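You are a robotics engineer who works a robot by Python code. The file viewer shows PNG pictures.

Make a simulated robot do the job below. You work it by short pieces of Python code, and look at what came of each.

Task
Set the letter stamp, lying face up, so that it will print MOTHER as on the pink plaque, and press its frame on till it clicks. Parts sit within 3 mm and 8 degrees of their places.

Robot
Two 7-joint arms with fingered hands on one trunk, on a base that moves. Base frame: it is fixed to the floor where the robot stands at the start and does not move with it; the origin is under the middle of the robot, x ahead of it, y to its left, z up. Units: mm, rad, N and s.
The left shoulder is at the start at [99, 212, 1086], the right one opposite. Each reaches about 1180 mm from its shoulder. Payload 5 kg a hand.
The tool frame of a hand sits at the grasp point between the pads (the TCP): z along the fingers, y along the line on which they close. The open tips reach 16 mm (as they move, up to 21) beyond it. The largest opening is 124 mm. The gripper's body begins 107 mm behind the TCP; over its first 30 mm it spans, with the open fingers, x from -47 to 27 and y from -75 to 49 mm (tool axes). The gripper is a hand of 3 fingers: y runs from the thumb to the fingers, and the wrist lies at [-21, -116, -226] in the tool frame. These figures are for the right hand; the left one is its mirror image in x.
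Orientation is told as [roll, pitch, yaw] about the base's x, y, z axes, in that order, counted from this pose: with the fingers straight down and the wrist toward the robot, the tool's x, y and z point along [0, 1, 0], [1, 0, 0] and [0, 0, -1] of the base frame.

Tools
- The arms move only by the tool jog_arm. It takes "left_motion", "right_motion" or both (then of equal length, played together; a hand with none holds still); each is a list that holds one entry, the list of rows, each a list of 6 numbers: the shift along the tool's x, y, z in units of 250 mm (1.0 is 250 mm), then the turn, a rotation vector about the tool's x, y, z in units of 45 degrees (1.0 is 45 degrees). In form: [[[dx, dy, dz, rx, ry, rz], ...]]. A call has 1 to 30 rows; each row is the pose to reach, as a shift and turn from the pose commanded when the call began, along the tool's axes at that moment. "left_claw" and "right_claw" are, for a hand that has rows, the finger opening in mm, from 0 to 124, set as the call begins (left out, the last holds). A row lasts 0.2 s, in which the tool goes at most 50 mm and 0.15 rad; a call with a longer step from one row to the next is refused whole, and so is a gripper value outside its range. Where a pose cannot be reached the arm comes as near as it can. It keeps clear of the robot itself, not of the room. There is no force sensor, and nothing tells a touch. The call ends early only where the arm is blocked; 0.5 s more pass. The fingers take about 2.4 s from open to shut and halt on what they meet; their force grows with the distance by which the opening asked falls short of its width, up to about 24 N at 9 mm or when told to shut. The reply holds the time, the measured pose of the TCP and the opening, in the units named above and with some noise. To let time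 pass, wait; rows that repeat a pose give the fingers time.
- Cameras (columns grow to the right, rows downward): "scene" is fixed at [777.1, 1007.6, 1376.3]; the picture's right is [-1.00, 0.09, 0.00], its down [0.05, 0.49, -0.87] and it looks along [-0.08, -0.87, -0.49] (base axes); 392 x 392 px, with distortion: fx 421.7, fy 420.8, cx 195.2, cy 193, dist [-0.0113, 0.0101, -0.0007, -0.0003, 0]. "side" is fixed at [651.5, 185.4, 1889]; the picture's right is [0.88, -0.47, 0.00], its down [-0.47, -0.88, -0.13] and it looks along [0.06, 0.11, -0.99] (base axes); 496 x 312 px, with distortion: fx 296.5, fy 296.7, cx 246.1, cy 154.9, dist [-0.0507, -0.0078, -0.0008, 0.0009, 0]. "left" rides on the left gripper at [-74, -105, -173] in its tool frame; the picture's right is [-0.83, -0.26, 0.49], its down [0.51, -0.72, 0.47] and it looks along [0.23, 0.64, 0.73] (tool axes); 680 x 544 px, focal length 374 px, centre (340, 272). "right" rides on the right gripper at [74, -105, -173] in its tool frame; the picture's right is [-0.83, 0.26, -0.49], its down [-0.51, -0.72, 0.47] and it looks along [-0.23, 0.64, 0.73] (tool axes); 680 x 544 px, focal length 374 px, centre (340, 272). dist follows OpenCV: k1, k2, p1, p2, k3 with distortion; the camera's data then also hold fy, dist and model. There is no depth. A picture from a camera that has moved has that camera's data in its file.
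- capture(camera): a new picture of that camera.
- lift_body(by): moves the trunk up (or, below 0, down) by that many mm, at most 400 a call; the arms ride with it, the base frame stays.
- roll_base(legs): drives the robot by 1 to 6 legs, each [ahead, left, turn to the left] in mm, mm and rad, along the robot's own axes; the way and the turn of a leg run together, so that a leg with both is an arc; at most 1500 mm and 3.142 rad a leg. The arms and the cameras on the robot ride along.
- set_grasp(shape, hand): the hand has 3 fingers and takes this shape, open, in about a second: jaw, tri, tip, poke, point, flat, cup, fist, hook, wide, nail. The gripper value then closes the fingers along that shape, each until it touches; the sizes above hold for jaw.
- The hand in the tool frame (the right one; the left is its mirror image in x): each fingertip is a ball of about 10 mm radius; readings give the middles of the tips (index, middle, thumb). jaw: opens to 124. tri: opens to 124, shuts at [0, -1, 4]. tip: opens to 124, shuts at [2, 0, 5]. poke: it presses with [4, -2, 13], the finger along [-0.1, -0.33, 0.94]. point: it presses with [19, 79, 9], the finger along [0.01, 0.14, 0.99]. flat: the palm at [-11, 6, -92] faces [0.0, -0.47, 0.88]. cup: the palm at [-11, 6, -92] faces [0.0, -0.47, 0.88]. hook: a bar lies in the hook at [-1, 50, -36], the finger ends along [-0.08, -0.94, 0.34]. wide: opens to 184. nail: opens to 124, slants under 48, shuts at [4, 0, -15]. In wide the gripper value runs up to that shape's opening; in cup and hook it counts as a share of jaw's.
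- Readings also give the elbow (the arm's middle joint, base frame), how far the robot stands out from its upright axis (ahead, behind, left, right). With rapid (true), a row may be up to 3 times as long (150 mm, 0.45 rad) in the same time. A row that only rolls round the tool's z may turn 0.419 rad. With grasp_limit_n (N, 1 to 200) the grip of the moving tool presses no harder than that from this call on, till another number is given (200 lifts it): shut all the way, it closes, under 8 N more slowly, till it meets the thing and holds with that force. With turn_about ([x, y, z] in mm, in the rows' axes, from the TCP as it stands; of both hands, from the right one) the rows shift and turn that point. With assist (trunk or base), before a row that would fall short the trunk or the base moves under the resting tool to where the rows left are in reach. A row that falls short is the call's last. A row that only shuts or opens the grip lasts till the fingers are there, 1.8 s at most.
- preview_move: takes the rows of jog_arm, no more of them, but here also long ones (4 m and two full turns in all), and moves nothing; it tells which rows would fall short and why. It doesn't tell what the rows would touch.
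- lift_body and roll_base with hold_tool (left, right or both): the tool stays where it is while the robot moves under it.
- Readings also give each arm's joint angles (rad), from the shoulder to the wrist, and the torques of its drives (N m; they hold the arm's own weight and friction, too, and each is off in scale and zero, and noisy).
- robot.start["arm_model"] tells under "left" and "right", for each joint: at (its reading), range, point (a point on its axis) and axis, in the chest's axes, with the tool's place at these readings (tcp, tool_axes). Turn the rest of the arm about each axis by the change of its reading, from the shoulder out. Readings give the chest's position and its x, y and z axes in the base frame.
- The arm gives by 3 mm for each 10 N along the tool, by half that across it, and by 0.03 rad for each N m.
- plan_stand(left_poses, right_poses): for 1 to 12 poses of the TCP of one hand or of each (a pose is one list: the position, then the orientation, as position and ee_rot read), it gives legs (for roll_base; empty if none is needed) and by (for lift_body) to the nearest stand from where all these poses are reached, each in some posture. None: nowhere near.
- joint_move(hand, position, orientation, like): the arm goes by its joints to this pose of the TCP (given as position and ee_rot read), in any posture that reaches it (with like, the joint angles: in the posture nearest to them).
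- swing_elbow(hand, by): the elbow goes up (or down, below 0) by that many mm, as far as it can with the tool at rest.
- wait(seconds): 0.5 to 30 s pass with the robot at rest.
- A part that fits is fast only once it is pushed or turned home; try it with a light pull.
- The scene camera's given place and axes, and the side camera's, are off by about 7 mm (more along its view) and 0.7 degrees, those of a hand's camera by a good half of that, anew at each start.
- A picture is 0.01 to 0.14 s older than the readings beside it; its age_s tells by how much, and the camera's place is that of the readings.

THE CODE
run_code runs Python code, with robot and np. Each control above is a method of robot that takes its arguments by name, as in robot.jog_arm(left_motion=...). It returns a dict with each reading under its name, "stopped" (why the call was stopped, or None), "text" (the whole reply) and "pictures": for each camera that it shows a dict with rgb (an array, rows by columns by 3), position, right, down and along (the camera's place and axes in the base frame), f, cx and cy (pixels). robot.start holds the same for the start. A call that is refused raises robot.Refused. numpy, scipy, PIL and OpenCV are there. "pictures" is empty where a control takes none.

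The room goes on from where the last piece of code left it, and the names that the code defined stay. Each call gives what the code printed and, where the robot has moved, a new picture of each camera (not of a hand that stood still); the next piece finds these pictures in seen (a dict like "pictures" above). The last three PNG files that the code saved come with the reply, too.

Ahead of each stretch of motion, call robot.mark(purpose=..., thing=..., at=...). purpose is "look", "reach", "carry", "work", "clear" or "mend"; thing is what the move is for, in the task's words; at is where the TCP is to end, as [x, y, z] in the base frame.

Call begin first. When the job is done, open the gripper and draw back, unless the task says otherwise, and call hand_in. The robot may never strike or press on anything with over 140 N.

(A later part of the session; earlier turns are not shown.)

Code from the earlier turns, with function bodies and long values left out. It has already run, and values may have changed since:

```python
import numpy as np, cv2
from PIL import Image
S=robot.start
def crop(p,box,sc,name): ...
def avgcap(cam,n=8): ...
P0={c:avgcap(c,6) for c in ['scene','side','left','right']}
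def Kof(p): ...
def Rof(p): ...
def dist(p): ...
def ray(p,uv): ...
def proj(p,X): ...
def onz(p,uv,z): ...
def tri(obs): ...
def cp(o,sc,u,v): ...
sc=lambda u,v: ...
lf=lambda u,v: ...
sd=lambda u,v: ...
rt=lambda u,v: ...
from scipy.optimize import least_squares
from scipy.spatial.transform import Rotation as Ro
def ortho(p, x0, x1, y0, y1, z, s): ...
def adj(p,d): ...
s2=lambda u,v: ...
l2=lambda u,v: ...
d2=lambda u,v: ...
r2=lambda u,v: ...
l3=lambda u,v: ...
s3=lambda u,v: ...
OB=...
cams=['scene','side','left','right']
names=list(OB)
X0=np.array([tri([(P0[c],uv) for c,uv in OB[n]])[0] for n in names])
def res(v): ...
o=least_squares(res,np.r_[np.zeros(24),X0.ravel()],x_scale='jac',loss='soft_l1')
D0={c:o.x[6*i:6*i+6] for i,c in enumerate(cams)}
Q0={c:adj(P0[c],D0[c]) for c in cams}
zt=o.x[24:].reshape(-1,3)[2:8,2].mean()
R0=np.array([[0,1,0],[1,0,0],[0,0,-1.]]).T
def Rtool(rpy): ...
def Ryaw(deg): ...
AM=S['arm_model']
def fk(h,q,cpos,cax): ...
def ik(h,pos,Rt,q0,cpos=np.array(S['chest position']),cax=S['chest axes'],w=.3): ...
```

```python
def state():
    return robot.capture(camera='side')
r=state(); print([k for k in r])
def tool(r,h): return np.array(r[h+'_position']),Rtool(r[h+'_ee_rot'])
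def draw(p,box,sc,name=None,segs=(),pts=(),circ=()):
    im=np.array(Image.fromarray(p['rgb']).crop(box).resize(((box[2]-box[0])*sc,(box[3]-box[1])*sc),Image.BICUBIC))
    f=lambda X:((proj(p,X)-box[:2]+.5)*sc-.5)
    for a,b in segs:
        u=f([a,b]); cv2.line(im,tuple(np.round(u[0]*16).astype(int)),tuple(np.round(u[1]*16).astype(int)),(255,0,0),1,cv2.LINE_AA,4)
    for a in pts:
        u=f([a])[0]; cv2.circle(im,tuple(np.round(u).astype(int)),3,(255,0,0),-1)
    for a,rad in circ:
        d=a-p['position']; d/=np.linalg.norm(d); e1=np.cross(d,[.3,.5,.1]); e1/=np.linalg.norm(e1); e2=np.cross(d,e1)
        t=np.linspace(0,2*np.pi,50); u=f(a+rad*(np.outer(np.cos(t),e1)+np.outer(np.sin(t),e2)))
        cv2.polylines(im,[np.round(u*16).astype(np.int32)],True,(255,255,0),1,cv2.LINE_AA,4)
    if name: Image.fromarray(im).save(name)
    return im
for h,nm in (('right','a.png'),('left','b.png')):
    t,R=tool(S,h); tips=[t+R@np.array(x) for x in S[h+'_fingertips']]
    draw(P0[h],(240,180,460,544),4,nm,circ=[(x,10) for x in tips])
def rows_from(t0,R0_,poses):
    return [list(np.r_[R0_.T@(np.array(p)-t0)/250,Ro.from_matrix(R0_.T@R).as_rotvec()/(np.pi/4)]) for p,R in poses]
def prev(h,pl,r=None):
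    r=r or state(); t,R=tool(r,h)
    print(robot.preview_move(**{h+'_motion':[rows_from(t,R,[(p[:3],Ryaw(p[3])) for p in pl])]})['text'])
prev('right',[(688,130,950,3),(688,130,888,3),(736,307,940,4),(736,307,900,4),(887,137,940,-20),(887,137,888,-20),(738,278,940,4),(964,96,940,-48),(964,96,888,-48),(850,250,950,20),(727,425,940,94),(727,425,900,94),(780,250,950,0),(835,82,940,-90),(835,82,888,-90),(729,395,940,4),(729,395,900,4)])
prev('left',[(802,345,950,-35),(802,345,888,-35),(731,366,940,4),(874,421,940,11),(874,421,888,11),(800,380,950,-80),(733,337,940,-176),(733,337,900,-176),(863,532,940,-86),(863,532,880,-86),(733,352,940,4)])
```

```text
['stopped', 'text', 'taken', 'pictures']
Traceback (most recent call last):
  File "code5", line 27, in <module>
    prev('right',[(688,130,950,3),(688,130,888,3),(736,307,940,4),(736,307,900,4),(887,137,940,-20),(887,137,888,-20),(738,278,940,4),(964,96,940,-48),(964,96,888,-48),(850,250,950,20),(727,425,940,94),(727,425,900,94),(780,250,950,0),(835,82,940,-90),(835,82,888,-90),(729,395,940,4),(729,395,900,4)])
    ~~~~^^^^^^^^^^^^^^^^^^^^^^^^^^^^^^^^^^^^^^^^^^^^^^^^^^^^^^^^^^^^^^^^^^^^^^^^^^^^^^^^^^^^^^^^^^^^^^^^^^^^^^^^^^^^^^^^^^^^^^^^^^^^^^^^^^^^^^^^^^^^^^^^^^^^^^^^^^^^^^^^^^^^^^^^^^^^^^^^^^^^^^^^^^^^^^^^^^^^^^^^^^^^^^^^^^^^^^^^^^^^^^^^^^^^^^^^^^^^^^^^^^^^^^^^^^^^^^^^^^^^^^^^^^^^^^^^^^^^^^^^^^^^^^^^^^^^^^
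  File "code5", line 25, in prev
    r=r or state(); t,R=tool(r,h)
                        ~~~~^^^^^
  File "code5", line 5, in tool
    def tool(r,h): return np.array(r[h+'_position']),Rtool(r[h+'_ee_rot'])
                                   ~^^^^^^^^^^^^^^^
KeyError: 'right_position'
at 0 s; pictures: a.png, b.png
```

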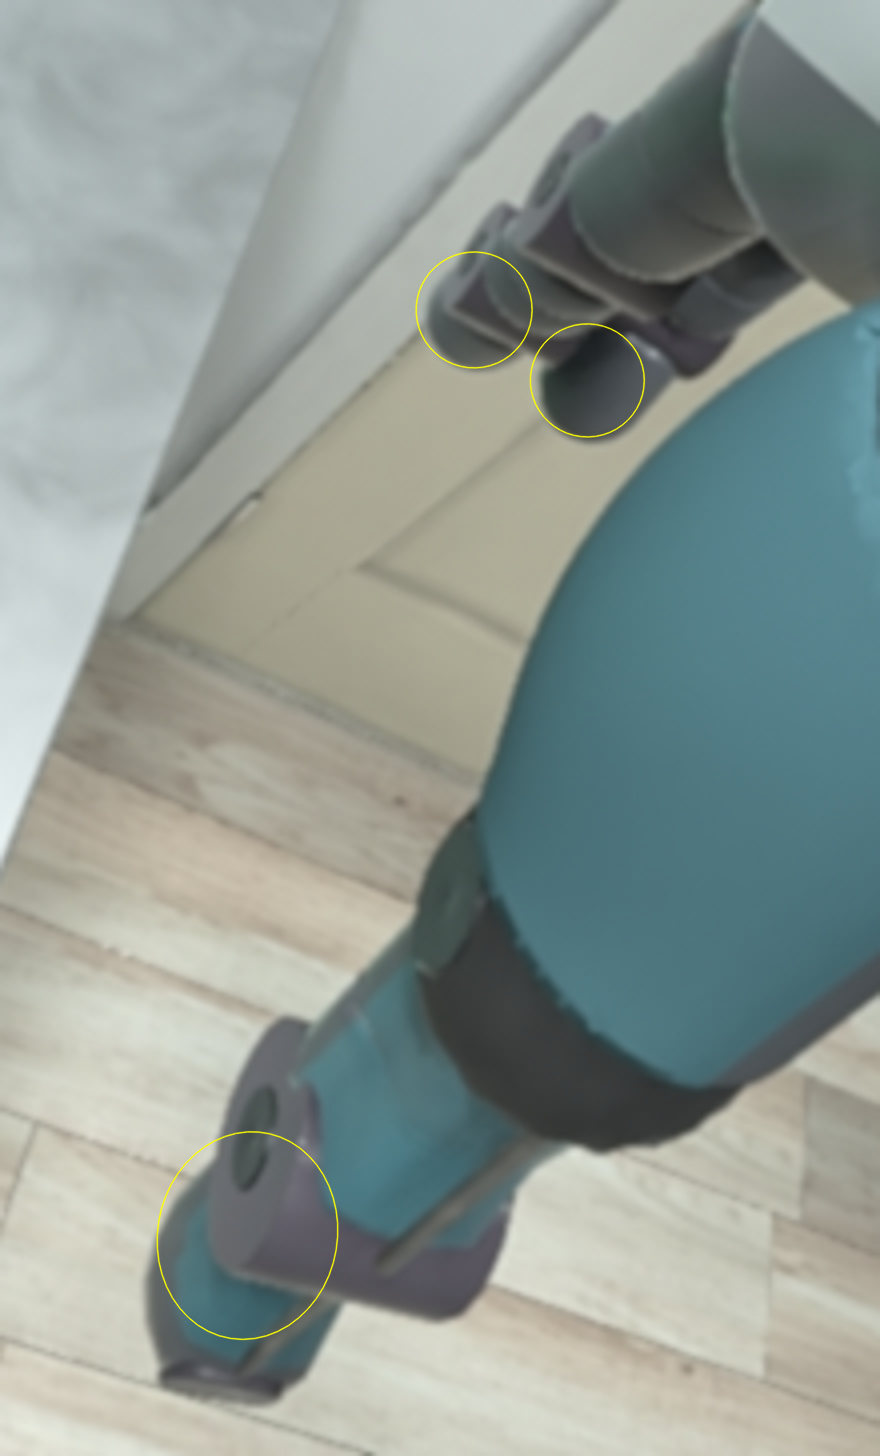

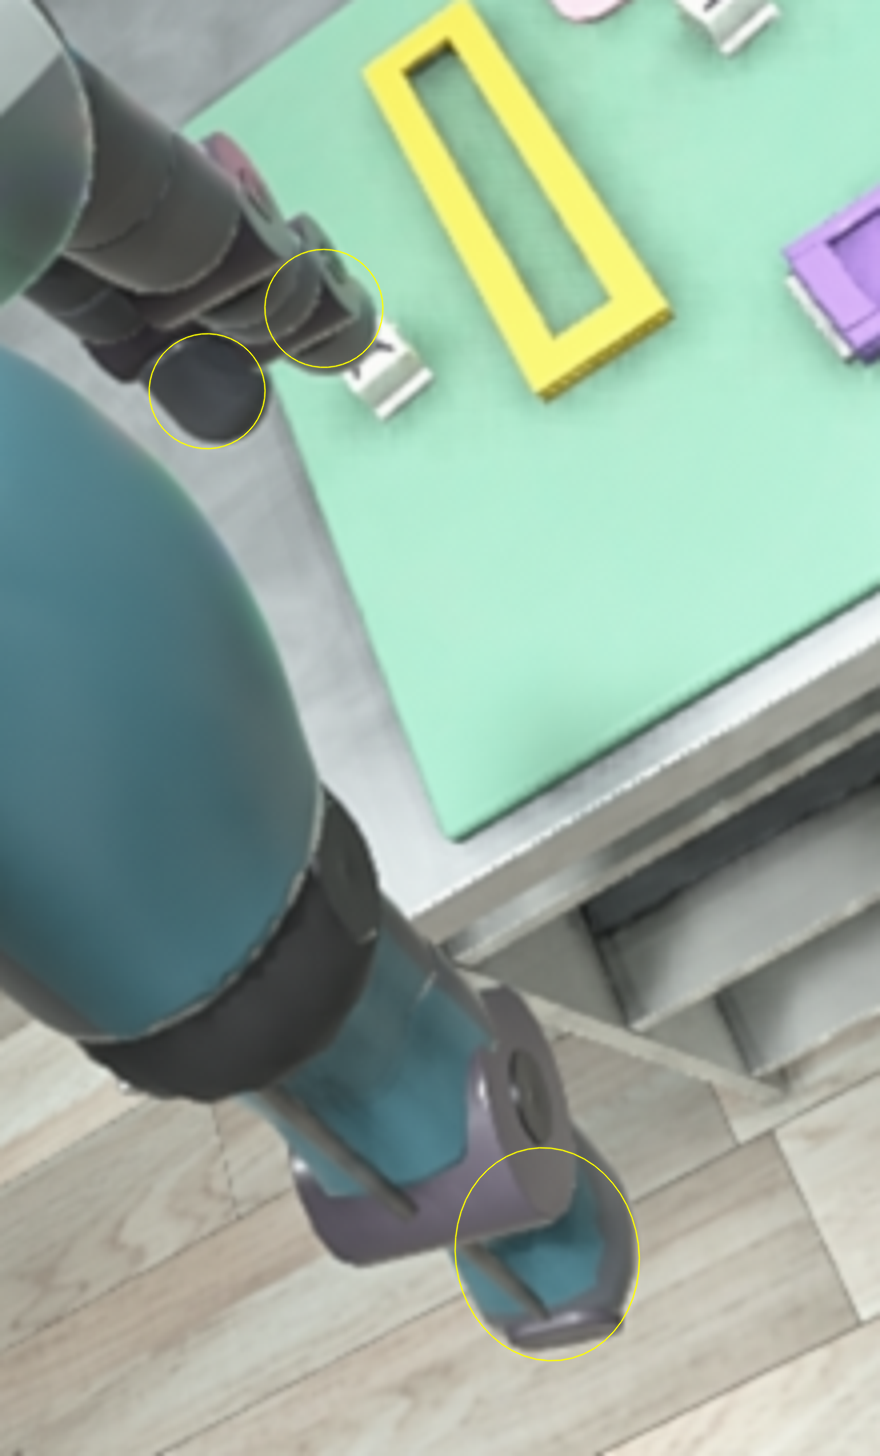

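```python
prev('right',[(688,130,950,3),(688,130,888,3),(736,307,940,4),(736,307,900,4),(887,137,940,-20),(887,137,888,-20),(738,278,940,4),(964,96,940,-48),(964,96,888,-48),(850,250,950,20),(727,425,940,94),(727,425,900,94),(780,250,950,0),(835,82,940,-90),(835,82,888,-90),(729,395,940,4),(729,395,900,4)],S)
prev('left',[(802,345,950,-35),(802,345,888,-35),(731,366,940,4),(874,421,940,11),(874,421,888,11),(800,380,950,-80),(733,337,940,-176),(733,337,900,-176),(863,532,940,-86),(863,532,880,-86),(733,352,940,4)],S)
np.set_printoptions(precision=4)
for h in ('left','right'):
    t,R=tool(S,h); p=S['pictures'][h]
    print(R.T@(p['position']-t),'\n',Rof(p)@R)
    ps=[robot.capture(camera=h)['pictures'][h] for i in range(8)]
    print(np.std([q['position'] for q in ps],0),np.std([q['along'] for q in ps],0), np.mean([q['position'] for q in ps],0),np.mean([Rof(q)@R0 for q in ps],0))
```

```text
every row is in reach
right fingertips at the last pose, as now bent (base frame): [[799.0, 409.0, 896.0], [801.0, 384.0, 895.0], [657.0, 390.0, 898.0]]
every row is in reach
left fingertips at the last pose, as now bent (base frame): [[804.0, 348.0, 935.0], [803.0, 373.0, 934.0], [661.0, 347.0, 938.0]]
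[ -73.359  -102.1296 -170.5493] 
 [[-0.8308 -0.2632  0.4903]
 [ 0.5069 -0.7217  0.4714]
 [ 0.2298  0.6402  0.7331]]
[0. 0. 0.] [0. 0. 0.] [ 434.1  467.8 1299.8] [[-0.8299 -0.2627  0.4922]
 [ 0.5078 -0.7212  0.4711]
 [ 0.2312  0.6409  0.732 ]]
[  73.195  -105.0732 -173.3   ] 
 [[-0.8301  0.2622 -0.4921]
 [-0.5076 -0.7206  0.4723]
 [-0.2308  0.6419  0.7313]]
[0. 0. 0.] [0. 0. 0.] [ 638.6  -21.9 1285.9] [[-0.8303  0.2614 -0.4921]
 [-0.5069 -0.7211  0.4723]
 [-0.2314  0.6416  0.7313]]
at 0 s; pictures: scene, side
```

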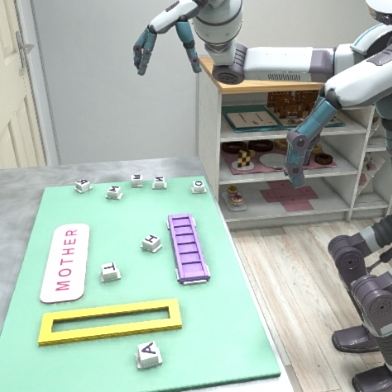

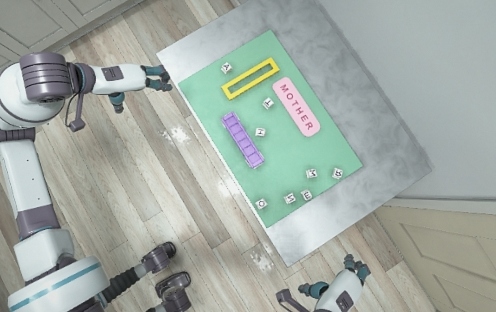

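```python
from scipy.spatial.transform import Slerp
from scipy.interpolate import PchipInterpolator
np.set_printoptions(precision=2)
CMD={h:[np.array(S[h+'_position']),Ryaw(0)] for h in ('left','right')}
YAW={'left':0.,'right':0.}
LOG=[]
def path(h,wps,step=40,rstep=7.5,ease=True,nmin=1):
    P=np.array([np.r_[CMD[h][0],YAW[h]]]+[np.array(w,float) for w in wps])
    d=np.diff(P,axis=0); L=np.maximum(np.linalg.norm(d[:,:3],axis=1)/step,np.abs(d[:,3])/rstep)+1e-6
    s=np.r_[0,np.cumsum(L)]; f=PchipInterpolator(s,P)
    ss=np.linspace(0,s[-1],600); Q=f(ss); d=np.diff(Q,axis=0)
    c=np.r_[0,np.cumsum(np.maximum(np.linalg.norm(d[:,:3],axis=1)/step,np.abs(d[:,3])/rstep)+1e-9)]
    if ease and c[-1]>2:
        n=int(np.ceil(c[-1]+1.0)); w=np.ones(n); w[0]=.55; w[-1]=.45
    else:
        n=max(nmin,int(np.ceil(c[-1]))); w=np.ones(n)
    u=np.cumsum(w)/w.sum()*c[-1]
    return f(np.interp(u,c,ss))
def send(plans,claw={},**kw):
    a={}
    for h,Q in plans.items():
        a[h+'_motion']=[rows_from(*CMD[h],[(q[:3],Ryaw(q[3])) for q in Q])]
        if claw.get(h) is not None: a[h+'_claw']=claw[h]
    r=robot.jog_arm(**a,**kw)
    for h,Q in plans.items():
        CMD[h]=[np.array(Q[-1][:3]),Ryaw(Q[-1][3])]; YAW[h]=float(Q[-1][3])
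        print(h,'cmd',np.array(Q[-1]),'got',r[h+'_position'],np.degrees(r[h+'_ee_rot']).round(2),'w',r[h+'_grip_width'],'rows',len(Q),'t',r['clock'],'stopped',r['stopped'])
    LOG.append(r); return r
def go(h,wps,claw=None,step=40,rstep=7.5,ease=True,nmin=1,**kw):
    return send({h:path(h,wps,step,rstep,ease,nmin)},{h:claw},**kw)
def mount(r,h):
    t,R=tool(r,h); p=r['pictures'][h]; return R.T@(p['position']-t),Rof(p)@R
robot.mark(purpose='reach',thing='letter O',at=[700,95,990])
r=go('right',[(700,95,990,3)],claw=50)
print(r['text']); print(r['pictures'].keys())
V1=avgcap('right',5)
```

```text
right cmd [700.  95. 990.   3.] got [697.9, 98.1, 990.7] [-0.29 -0.06  2.92] w 48.4 rows 7 t 1.9 stopped None
clock: 1.9
left_position: [536.6, 541.2, 1129.7]
left_ee_rot: [0.002, -0.001, 0.0]
left_grip_width: 123.6
left_shape: jaw
left_fingertips: [[-9.4, 71.2, 3.9], [16.4, 70.6, 5.2], [-0.3, -71.3, 2.0]]
left_joint angles: [0.665, 1.443, 0.744, 2.03, 1.532, -1.73, 0.375]
left_joint torques: [15.34, 39.29, 12.84, -0.6, -0.3, 1.32, 0.18]
left_elbow: [124.9, 689.0, 1050.0]
right_position: [697.9, 98.1, 990.7]
right_ee_rot: [-0.005, -0.001, 0.051]
right_grip_width: 48.4
right_shape: jaw
right_fingertips: [[7.8, 33.4, 5.4], [-15.6, 33.6, 5.6], [-0.3, -35.0, 2.4]]
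right_joint angles: [2.225, 0.375, -1.3, 1.95, 1.035, -1.754, 1.393]
right_joint torques: [39.03, -0.49, 17.27, -1.48, -1.42, 0.33, 0.21]
right_elbow: [557.0, -357.3, 1103.7]
right joints allow a turn about the tool's z of: [2.269, -4.014]
trunk travel left (down, up): [-275.0, 288.0]
robot x, y, heading: [1.7, -2.4, 0.001]
stands out: [779.0, 297.0, 768.0, 433.0]
chest position: [83.9, -0.6, 1095.2]
chest axes: [[0.806, 0.0, -0.5919], [0.0002, 1.0, 0.0002], [0.5919, -0.0002, 0.806]]
dict_keys([])
at 2 s; pictures: scene, right, side
```

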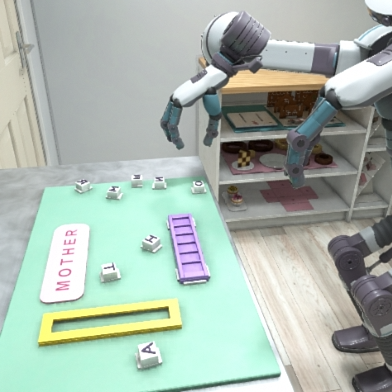

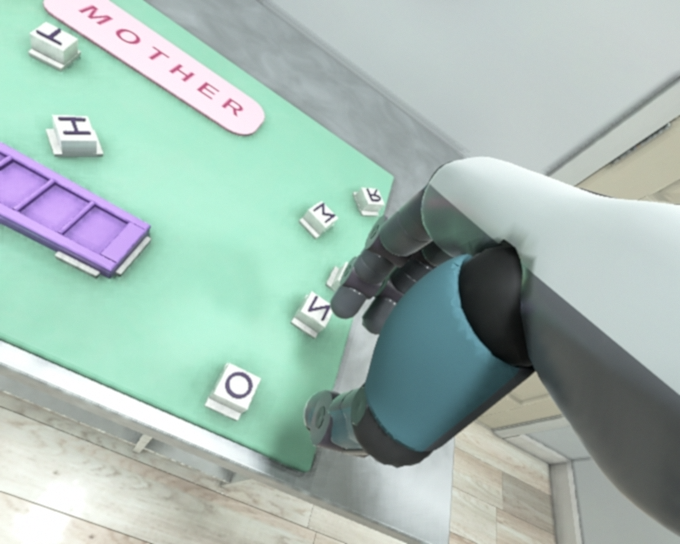

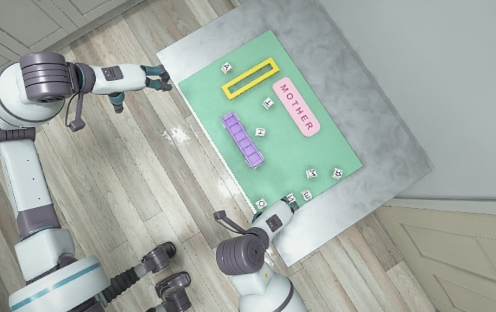

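```python
def mount(r,h,p):
    t,R=tool(r,h); return R.T@(p['position']-t),np.degrees(Ro.from_matrix((Rof(p)@R).T@(Rof(P0[h])@R0)).as_rotvec())
print(mount(S,'right',P0['right']),mount(r,'right',V1),mount(r,'left',P0['left']))
print(robot.capture(camera='left')['pictures']['left']['position'])
draw(V1,(190,345,280,435),12,'a.png'); draw(V1,(0,100,170,290),7,'b.png'); draw(V1,(280,170,400,350),7,'c.png');
```

```text
(array([  73.19, -105.07, -173.3 ]), array([-0.  , -0.  , -0.06])) (array([  73.19, -104.99, -173.37]), array([-0.03,  0.06,  0.09])) (array([ -73.06, -102.33, -170.35]), array([ 0.06, -0.11,  0.  ]))
[ 434.2  467.4 1299.9]
at 2 s; pictures: a.png, b.png, c.png
```

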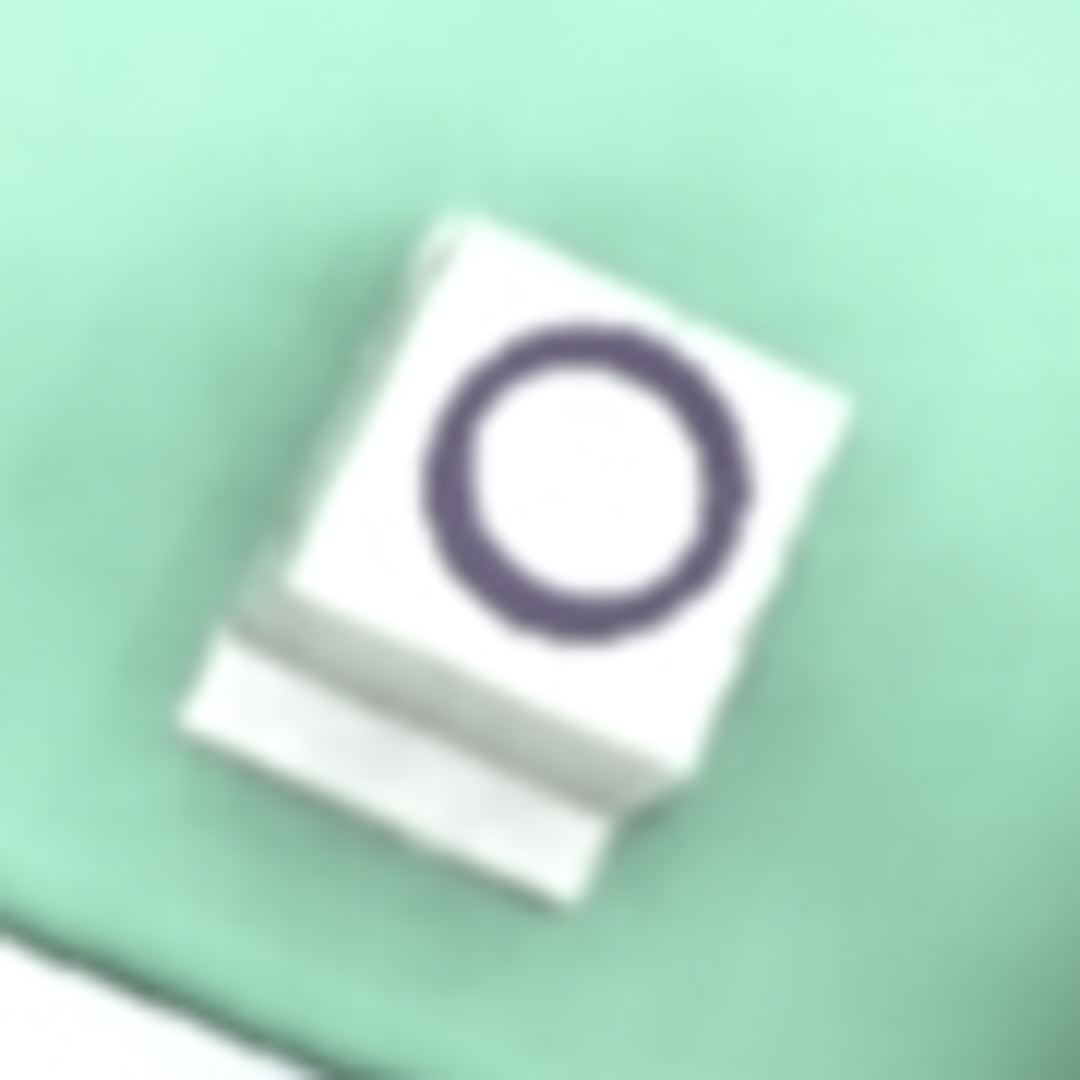

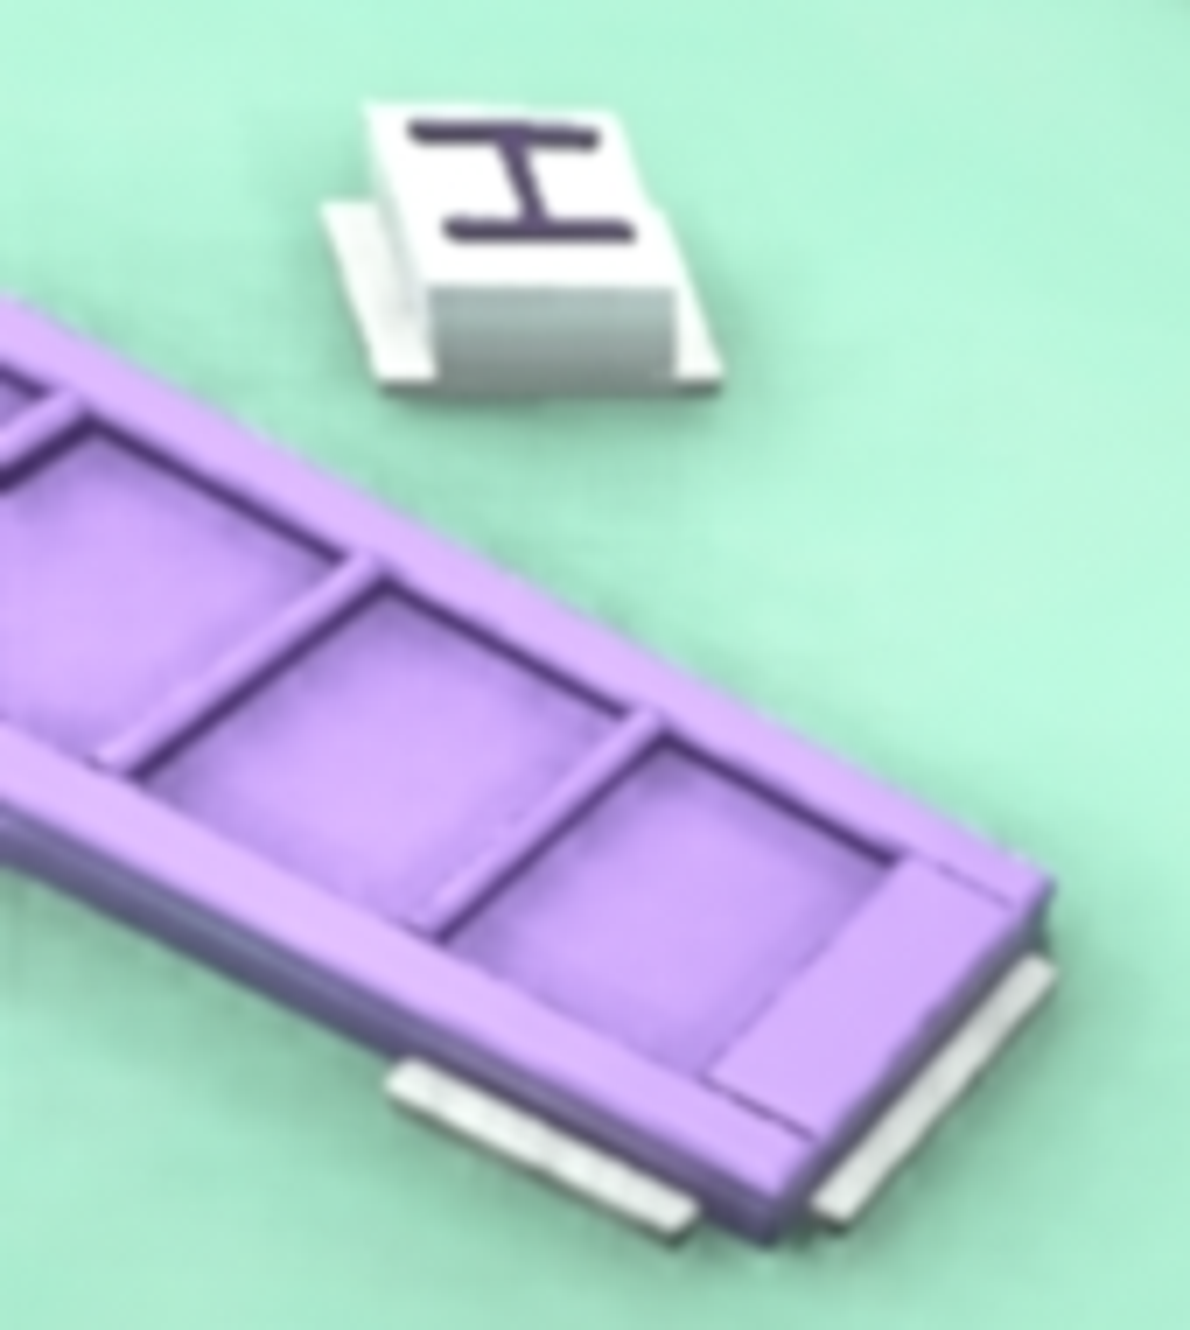

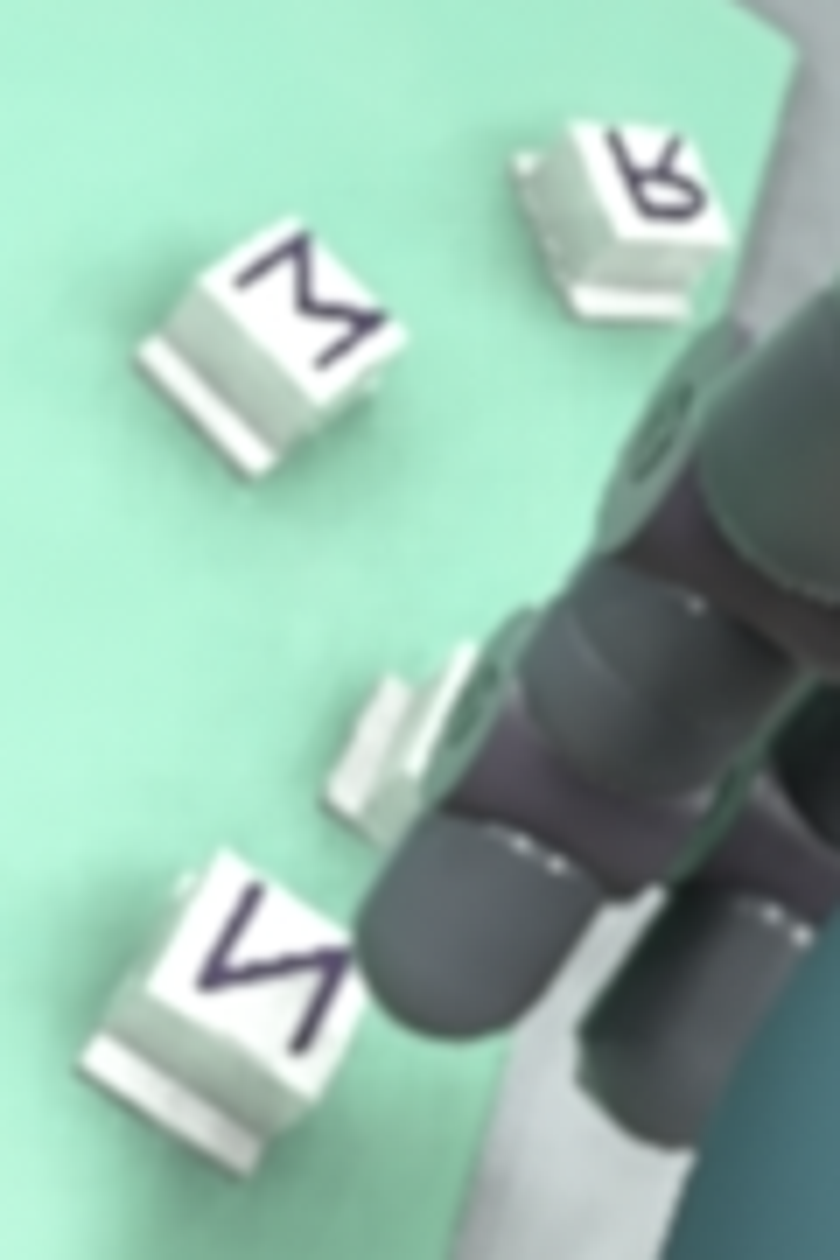

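```python
from scipy.ndimage import map_coordinates, gaussian_filter, binary_dilation, binary_opening
# parameters in a dict
PAR=dict(zm=np.array([870.]),blk=np.array([25.,25,22,33,3]),stp=np.array([50.,202,16,35,29.3,2.2,4]),frm=np.array([55.,210,11,27,175]),
 O=np.array([688.5,130.5,3]),M=np.array([886.8,137.5,-20]),R=np.array([964.2,96.1,-138]),E=np.array([835.2,82.2,-90]),N=np.array([780.1,100,2]),H=np.array([802,344.7,-35]),T=np.array([874,421.6,11]),
 stamp=np.array([733.8,352,4.1]),frame=np.array([863.5,532,94.2]))
for c in cams: PAR['cam_'+c]=D0[c].copy()
def Rz(d): return Ro.from_euler('z',d,degrees=True).as_matrix()
def rect(a,b,z,cy=0):
    c=[(a/2,cy+b/2,z),(-a/2,cy+b/2,z),(-a/2,cy-b/2,z),(a/2,cy-b/2,z)]; return [(c[i],c[(i+1)%4]) for i in range(4)]
def model(kind,P):
    # edges (A,B,type) ; occluder boxes (lo,hi)
    if kind=='blk':
        a,b,h,f,fh=P['blk']; E=[(A,B,'top') for A,B in rect(a,b,h)]
        for s in (1,-1):
            E+=[((s*f/2,b/2,fh),(s*f/2,-b/2,fh),'fl')]+[((s*f/2,t*b/2,fh),(s*a/2,t*b/2,fh),'fl') for t in (1,-1)]+[((s*a/2,b/2,fh),(s*a/2,-b/2,fh),'in')]
            E+=[((s*a/2,t*b/2,fh),(s*a/2,t*b/2,h),'v') for t in (1,-1)]
        Bx=[((-a/2,-b/2,0),(a/2,b/2,h)),((-f/2,-b/2,0),(f/2,b/2,fh))]
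    elif kind=='stp':
        a,b,h,w,pt,dv,dp=P['stp']; E=[(A,B,'top') for A,B in rect(a,b,h)]; Bx=[((-a/2,-b/2,0),(a/2,b/2,h-dp))]
        for i in range(6): E+=[(A,B,'wall') for A,B in rect(w,pt-dv,h-dp/2,(i-2.5)*pt)]
        Bx+=[((w/2,-b/2,0),(a/2,b/2,h)),((-a/2,-b/2,0),(-w/2,b/2,h))]+[((-a/2,i*pt-dv/2,0),(a/2,i*pt+dv/2,h)) for i in range(-3,4)]
    else:
        a,b,h,w,l=P['frm']; E=[(A,B,'top') for A,B in rect(a,b,h)]+[(A,B,'top') for A,B in rect(w,l,h)]; Bx=[]
    return np.array([e[0] for e in E],float),np.array([e[1] for e in E],float),[e[2] for e in E],np.array(Bx,float).reshape(-1,2,3)
def kindof(n): return 'stp' if n.startswith('stamp') else 'frm' if n.startswith('frame') else 'blk'
def opose(n,P,view=None):
    v=P[n]
    if len(v)==3:
        z=P['zm'][0]+((P['stp'][2]-P['stp'][6]) if n.endswith('_in') else 0)
        return np.array([v[0],v[1],z]),Rz(v[2])
    if n.endswith('_h'):   # in hand: offset and rotation in the hand's upright frame
        t,R=view['tool']; U=R@R0.T; return t+U@v[:3],U@Rz(v[5])@Ro.from_euler('xy',v[3:5],degrees=True).as_matrix()
    return v[:3],Rz(v[5])@Ro.from_euler('xy',v[3:5],degrees=True).as_matrix()
def vcam(view,P):
    q=adj(view['p'],P['cam_'+view['cam']]); k='v_'+view['id']
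    return adj(q,P[k]) if k in P else q
def hits(X,C,Bx):
    d=C-X; out=np.zeros(len(X),bool)
    for lo,hi in Bx:
        with np.errstate(all='ignore'):
            t1=(lo+.05-X)/d; t2=(hi-.05-X)/d
        a=np.minimum(t1,t2).max(1); b=np.maximum(t1,t2).min(1); out|=(b>np.maximum(a,0))&(a<1)
    return out
def handmask(view):
    im=view['p']['rgb'].astype(float)
    dark=(im.max(2)<125)|((im[...,2]>im[...,0]+25)&(im[...,2]>im[...,1]-3)&(im[...,0]<130))
    return binary_dilation(binary_opening(dark,np.ones((7,7))),iterations=3),dark
def measure(view,n,P,rng=2.5):
    cam=vcam(view,P); A,B,ty,Bx=model(kindof(n),P); t,R=opose(n,P,view)
    im=view['p']['rgb'].astype(float); H,W=im.shape[:2]
    if 'mask' not in view: view['mask']=handmask(view)
    hm,dark=view['mask']; out=[]
    ss=np.arange(-rng-1,rng+1.01,.25)
    for i in range(len(A)):
        if ((A[i]@R.T+t-cam['position'])@cam['along'])<50: continue
        ua,ub=proj(cam,np.array([A[i],B[i]])@R.T+t); L=np.linalg.norm(ub-ua)
        if L<5 or L>1500: continue
        lam=np.linspace(2.2/L,1-2.2/L,max(1,min(30,int(L/3)))); Xo=A[i]+lam[:,None]*(B[i]-A[i]); Xw=Xo@R.T+t
        vis=~hits(Xo,R.T@(cam['position']-t),Bx)
        for m in view['objs']:
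            if m!=n and kindof(m)!='frm':
                t2,R2=opose(m,P,view); b2=model(kindof(m),P)[3].copy()
                if kindof(m)=='blk' and kindof(n)!='blk': b2[:,0]-=1.5; b2[:,1]+=1.5
                vis&=~hits((Xw-t2)@R2,R2.T@(cam['position']-t2),b2)
        uv=proj(cam,Xw); tg=(ub-ua)/L; nr=np.array([-tg[1],tg[0]])
        for k in np.where(vis)[0]:
            u=uv[k]
            if not(5<u[0]<W-5 and 5<u[1]<H-5) or hm[int(u[1]),int(u[0])]: continue
            g=u+ss[:,None,None]*nr+np.array([-1,0,1])[None,:,None]*tg
            pr=np.stack([map_coordinates(im[...,c],[g[...,1],g[...,0]],order=1).mean(1) for c in range(3)],1)
            pr=gaussian_filter(pr,(1.5,0),mode='nearest')
            if ty[i]=='wall': sc_=-pr.sum(1); sc_=sc_-max(sc_[0],sc_[-1]); thr=45
            else:
                if kindof(n)=='blk' and pr[4:-4].max(1).min()<135 and ty[i]=='top': continue
                sc_=np.linalg.norm(np.gradient(pr,axis=0),axis=1)*4; thr=14
            c=[j for j in range(4,len(ss)-4) if sc_[j]>=sc_[j-1] and sc_[j]>sc_[j+1] and sc_[j]>thr]
            if not c: continue
            j=max(c,key=lambda j:sc_[j]*np.exp(-(ss[j]/rng)**2))
            dlt=.5*(sc_[j-1]-sc_[j+1])/(sc_[j-1]-2*sc_[j]+sc_[j+1]-1e-9)
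            out.append(np.r_[i,lam[k],u+(ss[j]+.25*dlt)*nr,nr])
    return np.array(out).reshape(-1,6)
def eres(view,n,m,P,cam):
    A,B,_,_=model(kindof(n),P); t,R=opose(n,P,view); i=m[:,0].astype(int)
    return ((proj(cam,(A[i]+m[:,1:2]*(B[i]-A[i]))@R.T+t)-m[:,2:4])*m[:,4:6]).sum(1)
def fit(views,free,P,priors={},rngs=(3,2,1.5),verbose=True):
    for rng in rngs:
        M=[[(n,measure(v,n,P,rng)) for n in v['objs']] for v in views]
        sz=np.cumsum([0]+[len(P[k]) for k in free]); x0=np.concatenate([P[k] for k in free])
        def un(x):
            Q=dict(P); Q.update({k:x[sz[i]:sz[i+1]] for i,k in enumerate(free)}); return Q
        def vres(v,ms,Q):
            cam=vcam(v,Q); e=[eres(v,n,m,Q,cam) for n,m in ms if len(m)]
            e=np.concatenate(e)/.5 if e else np.zeros(0)
            return v.get('w',1)*.5*np.sign(e)*np.sqrt(np.log1p(e*e))
        def f(x):
            Q=un(x); r=[vres(v,ms,Q) for v,ms in zip(views,M)]
            for k in free:
                if k in priors: r.append((Q[k]-priors[k][0])/priors[k][1])
                else: r.append((Q[k]-P[k])/20)
            return np.concatenate(r)
        o=least_squares(f,x0,x_scale='jac',max_nfev=12,diff_step=None,ftol=1e-5); P.update(un(o.x))
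    sd=np.sqrt(np.diag(np.linalg.pinv(o.jac.T@o.jac)))
    if verbose:
        for i,k in enumerate(free):
            if k.startswith('v_') and verbose<2: continue
            s=np.r_[1,1,1,57.3,57.3,57.3] if k[:2] in('ca','v_') else 1
            print(k,P[k]*s,'+-',sd[sz[i]:sz[i+1]]*s)
        for v,ms in zip(views,M): print(v['id'],{n:(len(m),round(float(np.median(np.abs(eres(v,n,m,P,vcam(v,P))))),2)) for n,m in ms if len(m)})
def show(view,P,box=None,sc=None,name='a.png',objs=None,focus=None,pad=12):
    cam=vcam(view,P); segs=[]; pts=[]
    for n in objs or view['objs']:
        A,B,ty,Bx=model(kindof(n),P); t,R=opose(n,P,view)
        for a,b in zip(A,B):
            lam=np.linspace(0,1,9); X=a+lam[:,None]*(b-a); vis=~hits((X[1:]+X[:-1])/2,R.T@(cam['position']-t),Bx); X=X@R.T+t
            segs+=[(X[k],X[k+1]) for k in range(8) if vis[k]]
            if focus is None or n in focus: pts+=list(X)
    if box is None:
        u=proj(cam,pts); H,W=cam['rgb'].shape[:2]
        box=(max(0,int(u[:,0].min()-pad)),max(0,int(u[:,1].min()-pad)),min(W,int(u[:,0].max()+pad)),min(H,int(u[:,1].max()+pad)))
    sc=sc or max(1,int(min(1300/(box[2]-box[0]),950/(box[3]-box[1]))))
    return draw(cam,box,sc,name,segs)
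VW=[]
def addview(id,cam,p,objs,r=None,w=1):
    v=dict(id=id,cam=cam,p=p,objs=objs,w=w)
    if cam in('left','right'):
        PAR['v_'+id]=np.zeros(6); PRI['v_'+id]=(np.zeros(6),np.r_[.2,.2,.2,.0008,.0008,.0008])
        if r is not None: v['tool']=tool(r,cam)
    VW.append(v); return v
PRI={'cam_'+c:(np.zeros(6),np.r_[5,5,7,.008,.008,.008]*(1 if c in('scene','side') else .55)) for c in cams}
allo=['O','M','R','E','N','H','T','stamp','frame']
addview('sc0','scene',P0['scene'],allo,w=.5); addview('sd0','side',P0['side'],allo,w=.4)
addview('l0','left',P0['left'],['M','R','H','T','stamp','frame'],S); addview('r0','right',P0['right'],['M','R','E','N'],S)
v1=addview('r1','right',V1,['O','M','R','N','H','T','stamp'],r)
show(v1,PAR,(0,0,400,440),3,'a.png');
```

```text
at 2 s; pictures: a.png
```

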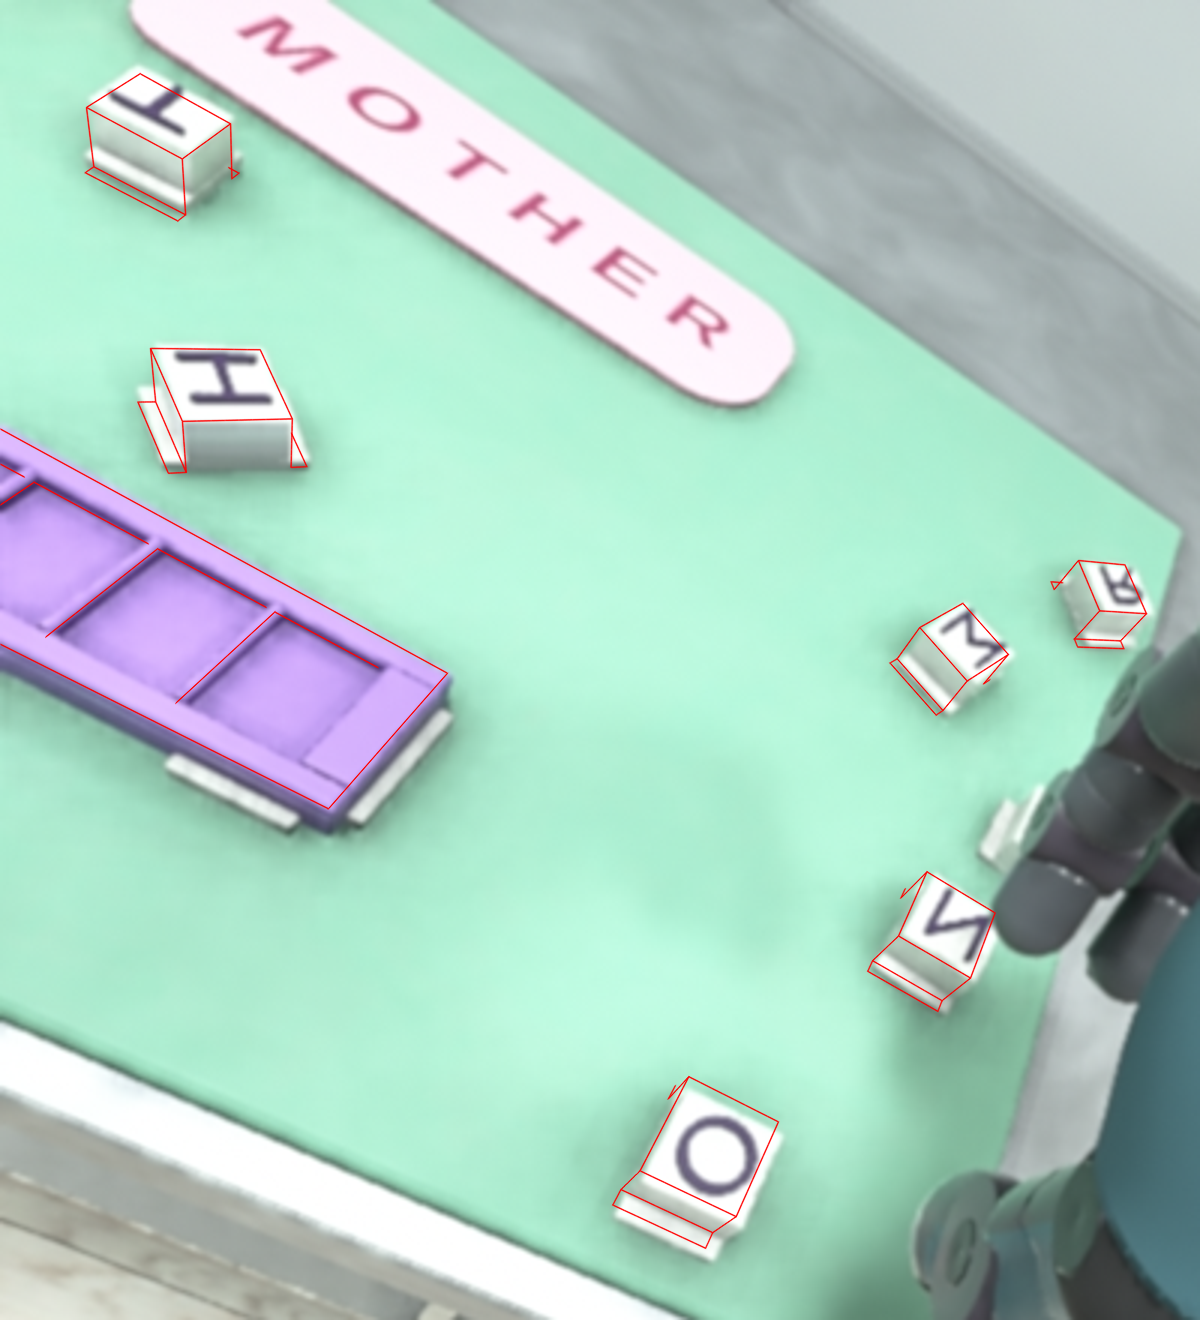

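```python
import time
PAR['O']=np.array([686.5,128.5,3.]); PAR['blk']=np.array([25.,25,20,33,3]); PAR['zm']=np.array([872.]); PAR['stp'][2]=14; PAR['frm'][2]=9
PRI['blk']=(np.array([25.,25,20,33,3]),np.array([3,3,3,3,.3])); PRI['stp']=(PAR['stp'].copy(),np.array([3,5,3,3,1,.5,.3])); PRI['frm']=(PAR['frm'].copy(),np.array([3,5,3,3,5]))
t0=time.time()
free=['zm','blk','stp','frm']+allo+['cam_'+c for c in cams]+['v_l0','v_r0','v_r1']
fit(VW,free,PAR,PRI,rngs=(3,2.5,2,1.5)); print(time.time()-t0)
show(v1,PAR,(0,0,400,440),3,'a.png'); show(VW[2],PAR,name='b.png'); show(VW[0],PAR,name='c.png');
```

```text
zm [875.94] +- [2.56]
blk [24.28 26.22 17.87 34.41  3.05] +- [0.16 0.16 0.36 0.25 0.3 ]
stp [ 49.46 201.33  12.49  34.53  29.72   2.73   4.08] +- [0.31 0.77 0.63 0.42 0.14 0.37 0.29]
frm [ 56.79 209.75   7.93  25.51 176.32] +- [0.44 1.19 0.98 0.43 1.52]
O [686.29 130.83   3.18] +- [2.17 1.96 0.64]
M [885.47 138.16 -16.19] +- [2.44 2.12 0.94]
R [ 962.42   96.75 -137.33] +- [2.62 2.23 1.32]
E [833.66  82.71 -91.14] +- [2.37 2.1  1.16]
N [779.45 100.44  -2.26] +- [2.29 2.04 0.71]
H [800.28 344.3  -38.21] +- [2.27 1.97 0.7 ]
T [873.62 422.35  13.21] +- [2.43 2.1  1.  ]
stamp [733.18 351.42   3.74] +- [2.21 1.91 0.18]
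frame [861.85 531.16  93.71] +- [2.48 2.18 0.21]
cam_scene [-0.57  2.55  3.34 -0.32  0.12  0.16] +- [3.41 3.29 3.97 0.19 0.22 0.23]
cam_side [ 2.22 -0.45  3.47  0.    0.34  0.2 ] +- [4.3  4.27 4.69 0.25 0.26 0.28]
cam_left [ 1.51 -0.37 -6.37  0.1   0.06 -0.05] +- [2.05 1.95 2.47 0.16 0.15 0.13]
cam_right [-1.5  -2.17  1.71 -0.11 -0.22 -0.2 ] +- [1.93 1.96 2.47 0.15 0.14 0.1 ]
sc0 {'O': (14, 0.45), 'M': (17, 0.36), 'R': (17, 0.25), 'E': (12, 0.41), 'N': (14, 0.45), 'H': (25, 0.2), 'T': (28, 0.47), 'stamp': (104, 0.16), 'frame': (145, 0.14)}
sd0 {'O': (14, 0.53), 'M': (14, 0.31), 'R': (14, 0.32), 'E': (14, 0.32), 'N': (13, 0.42), 'H': (14, 0.54), 'T': (14, 0.2), 'stamp': (65, 0.2), 'frame': (84, 0.1)}
l0 {'M': (41, 0.19), 'R': (38, 0.16), 'H': (34, 0.18), 'T': (32, 0.2), 'stamp': (168, 0.08), 'frame': (142, 0.05)}
r0 {'M': (51, 0.15), 'R': (41, 0.16), 'E': (54, 0.21), 'N': (65, 0.09)}
r1 {'O': (80, 0.08), 'M': (51, 0.24), 'R': (36, 0.22), 'N': (52, 0.2), 'H': (80, 0.25), 'T': (68, 0.25), 'stamp': (117, 0.09)}
39.55624985694885
at 2 s; pictures: a.png, b.png, c.png
```

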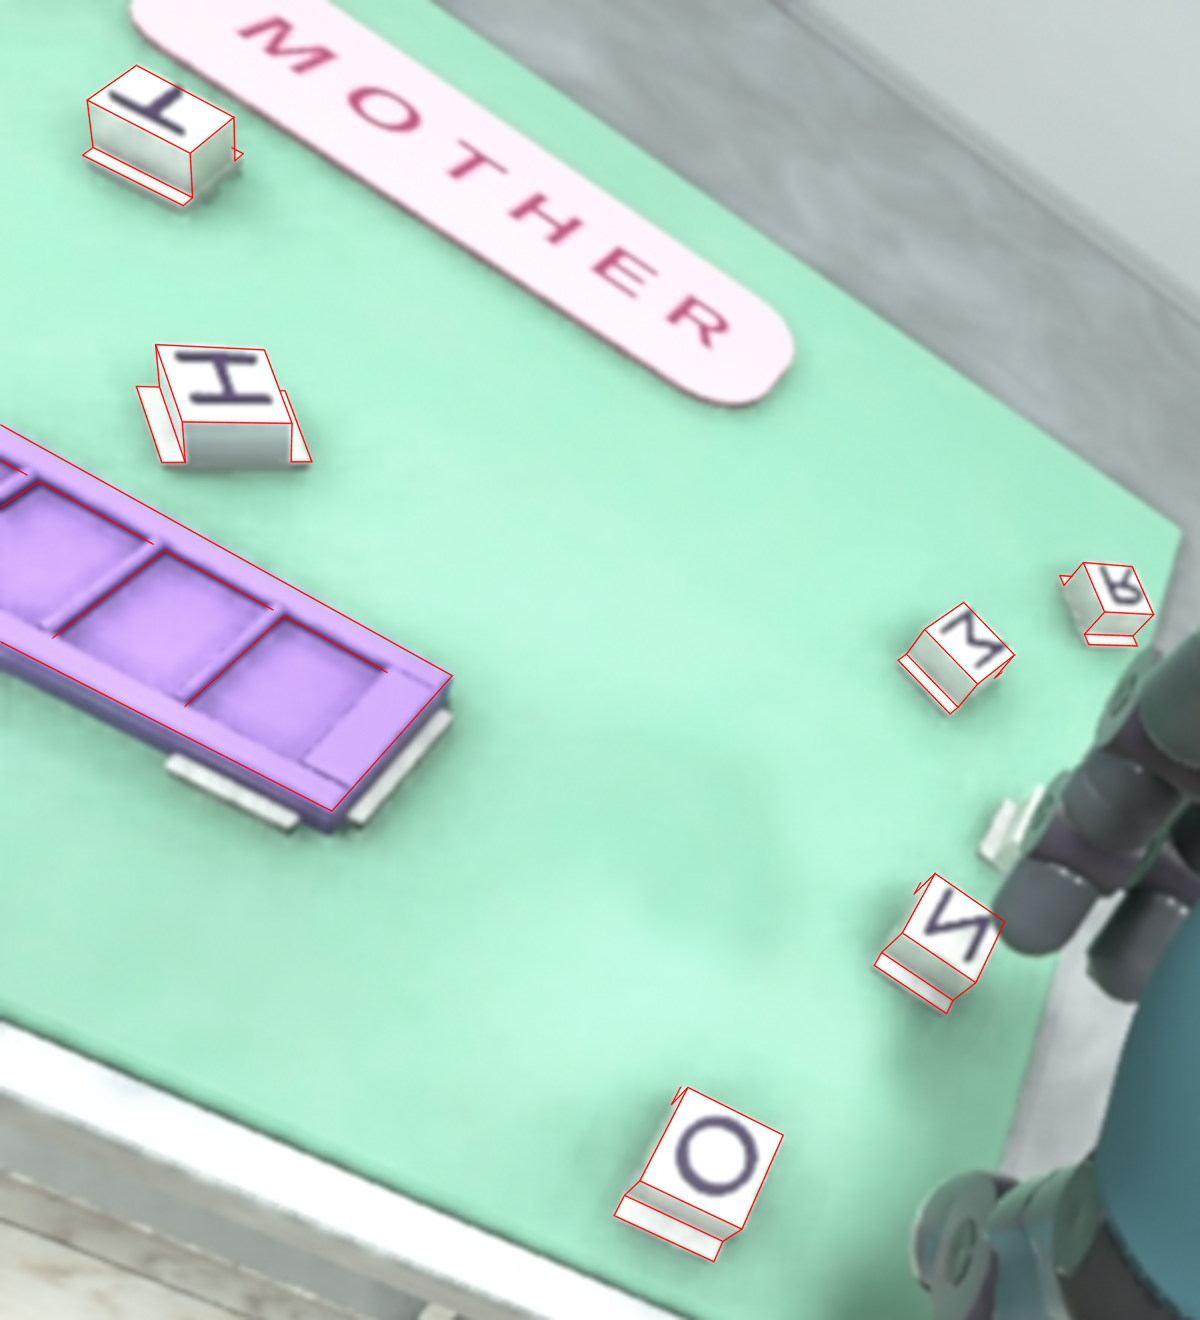

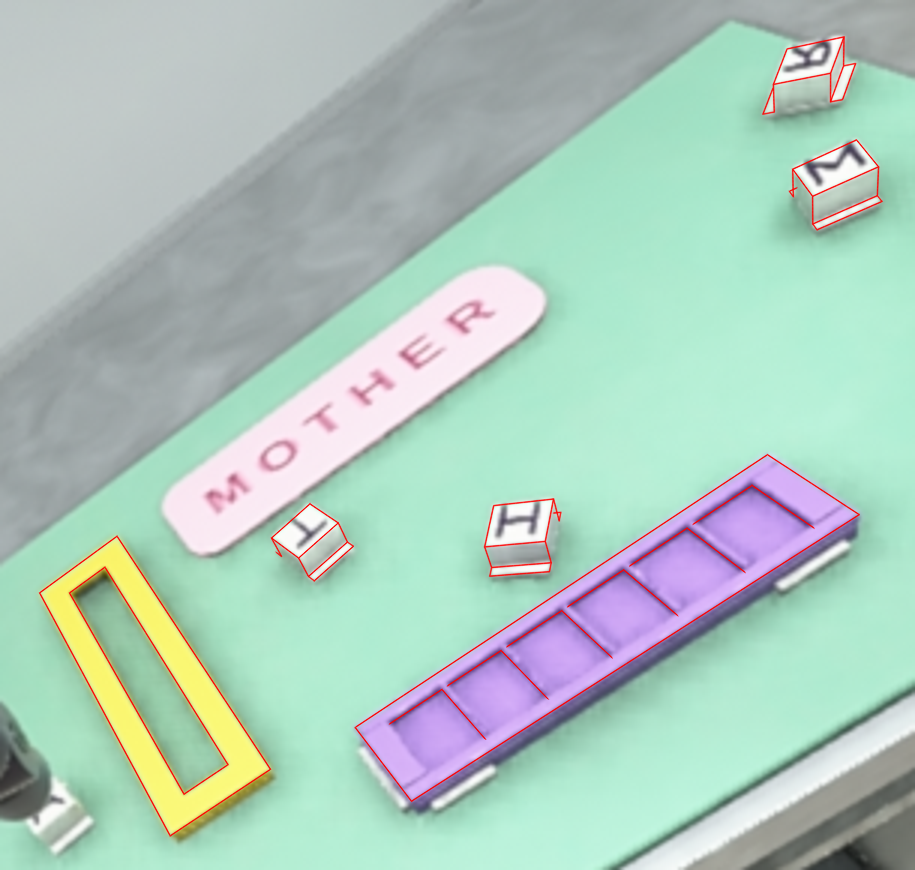

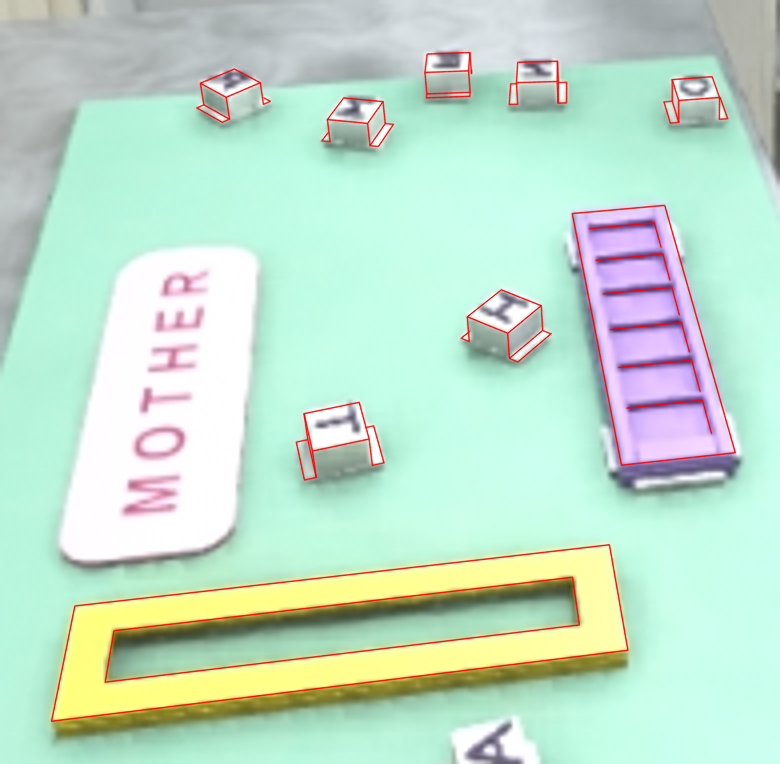

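```python
def tipsof(r,h):
    t,R=tool(r,h); return [t+R@np.array(x) for x in r[h+'_fingertips']]
def fixcam(c,n=5): return adj(avgcap(c,n),PAR['cam_'+c])
SC1=fixcam('scene',6)
draw(SC1,(150,75,235,160),12,'a.png',circ=[(x,10) for x in tipsof(r,'right')])
draw(vcam(v1,PAR),(290,260,410,470),5,'b.png',circ=[(x,10) for x in tipsof(r,'right')])
draw(SC1,(270,110,340,200),12,'c.png',circ=[(x,10) for x in tipsof(r,'left')]);
```

```text
at 2 s; pictures: a.png, b.png, c.png
```

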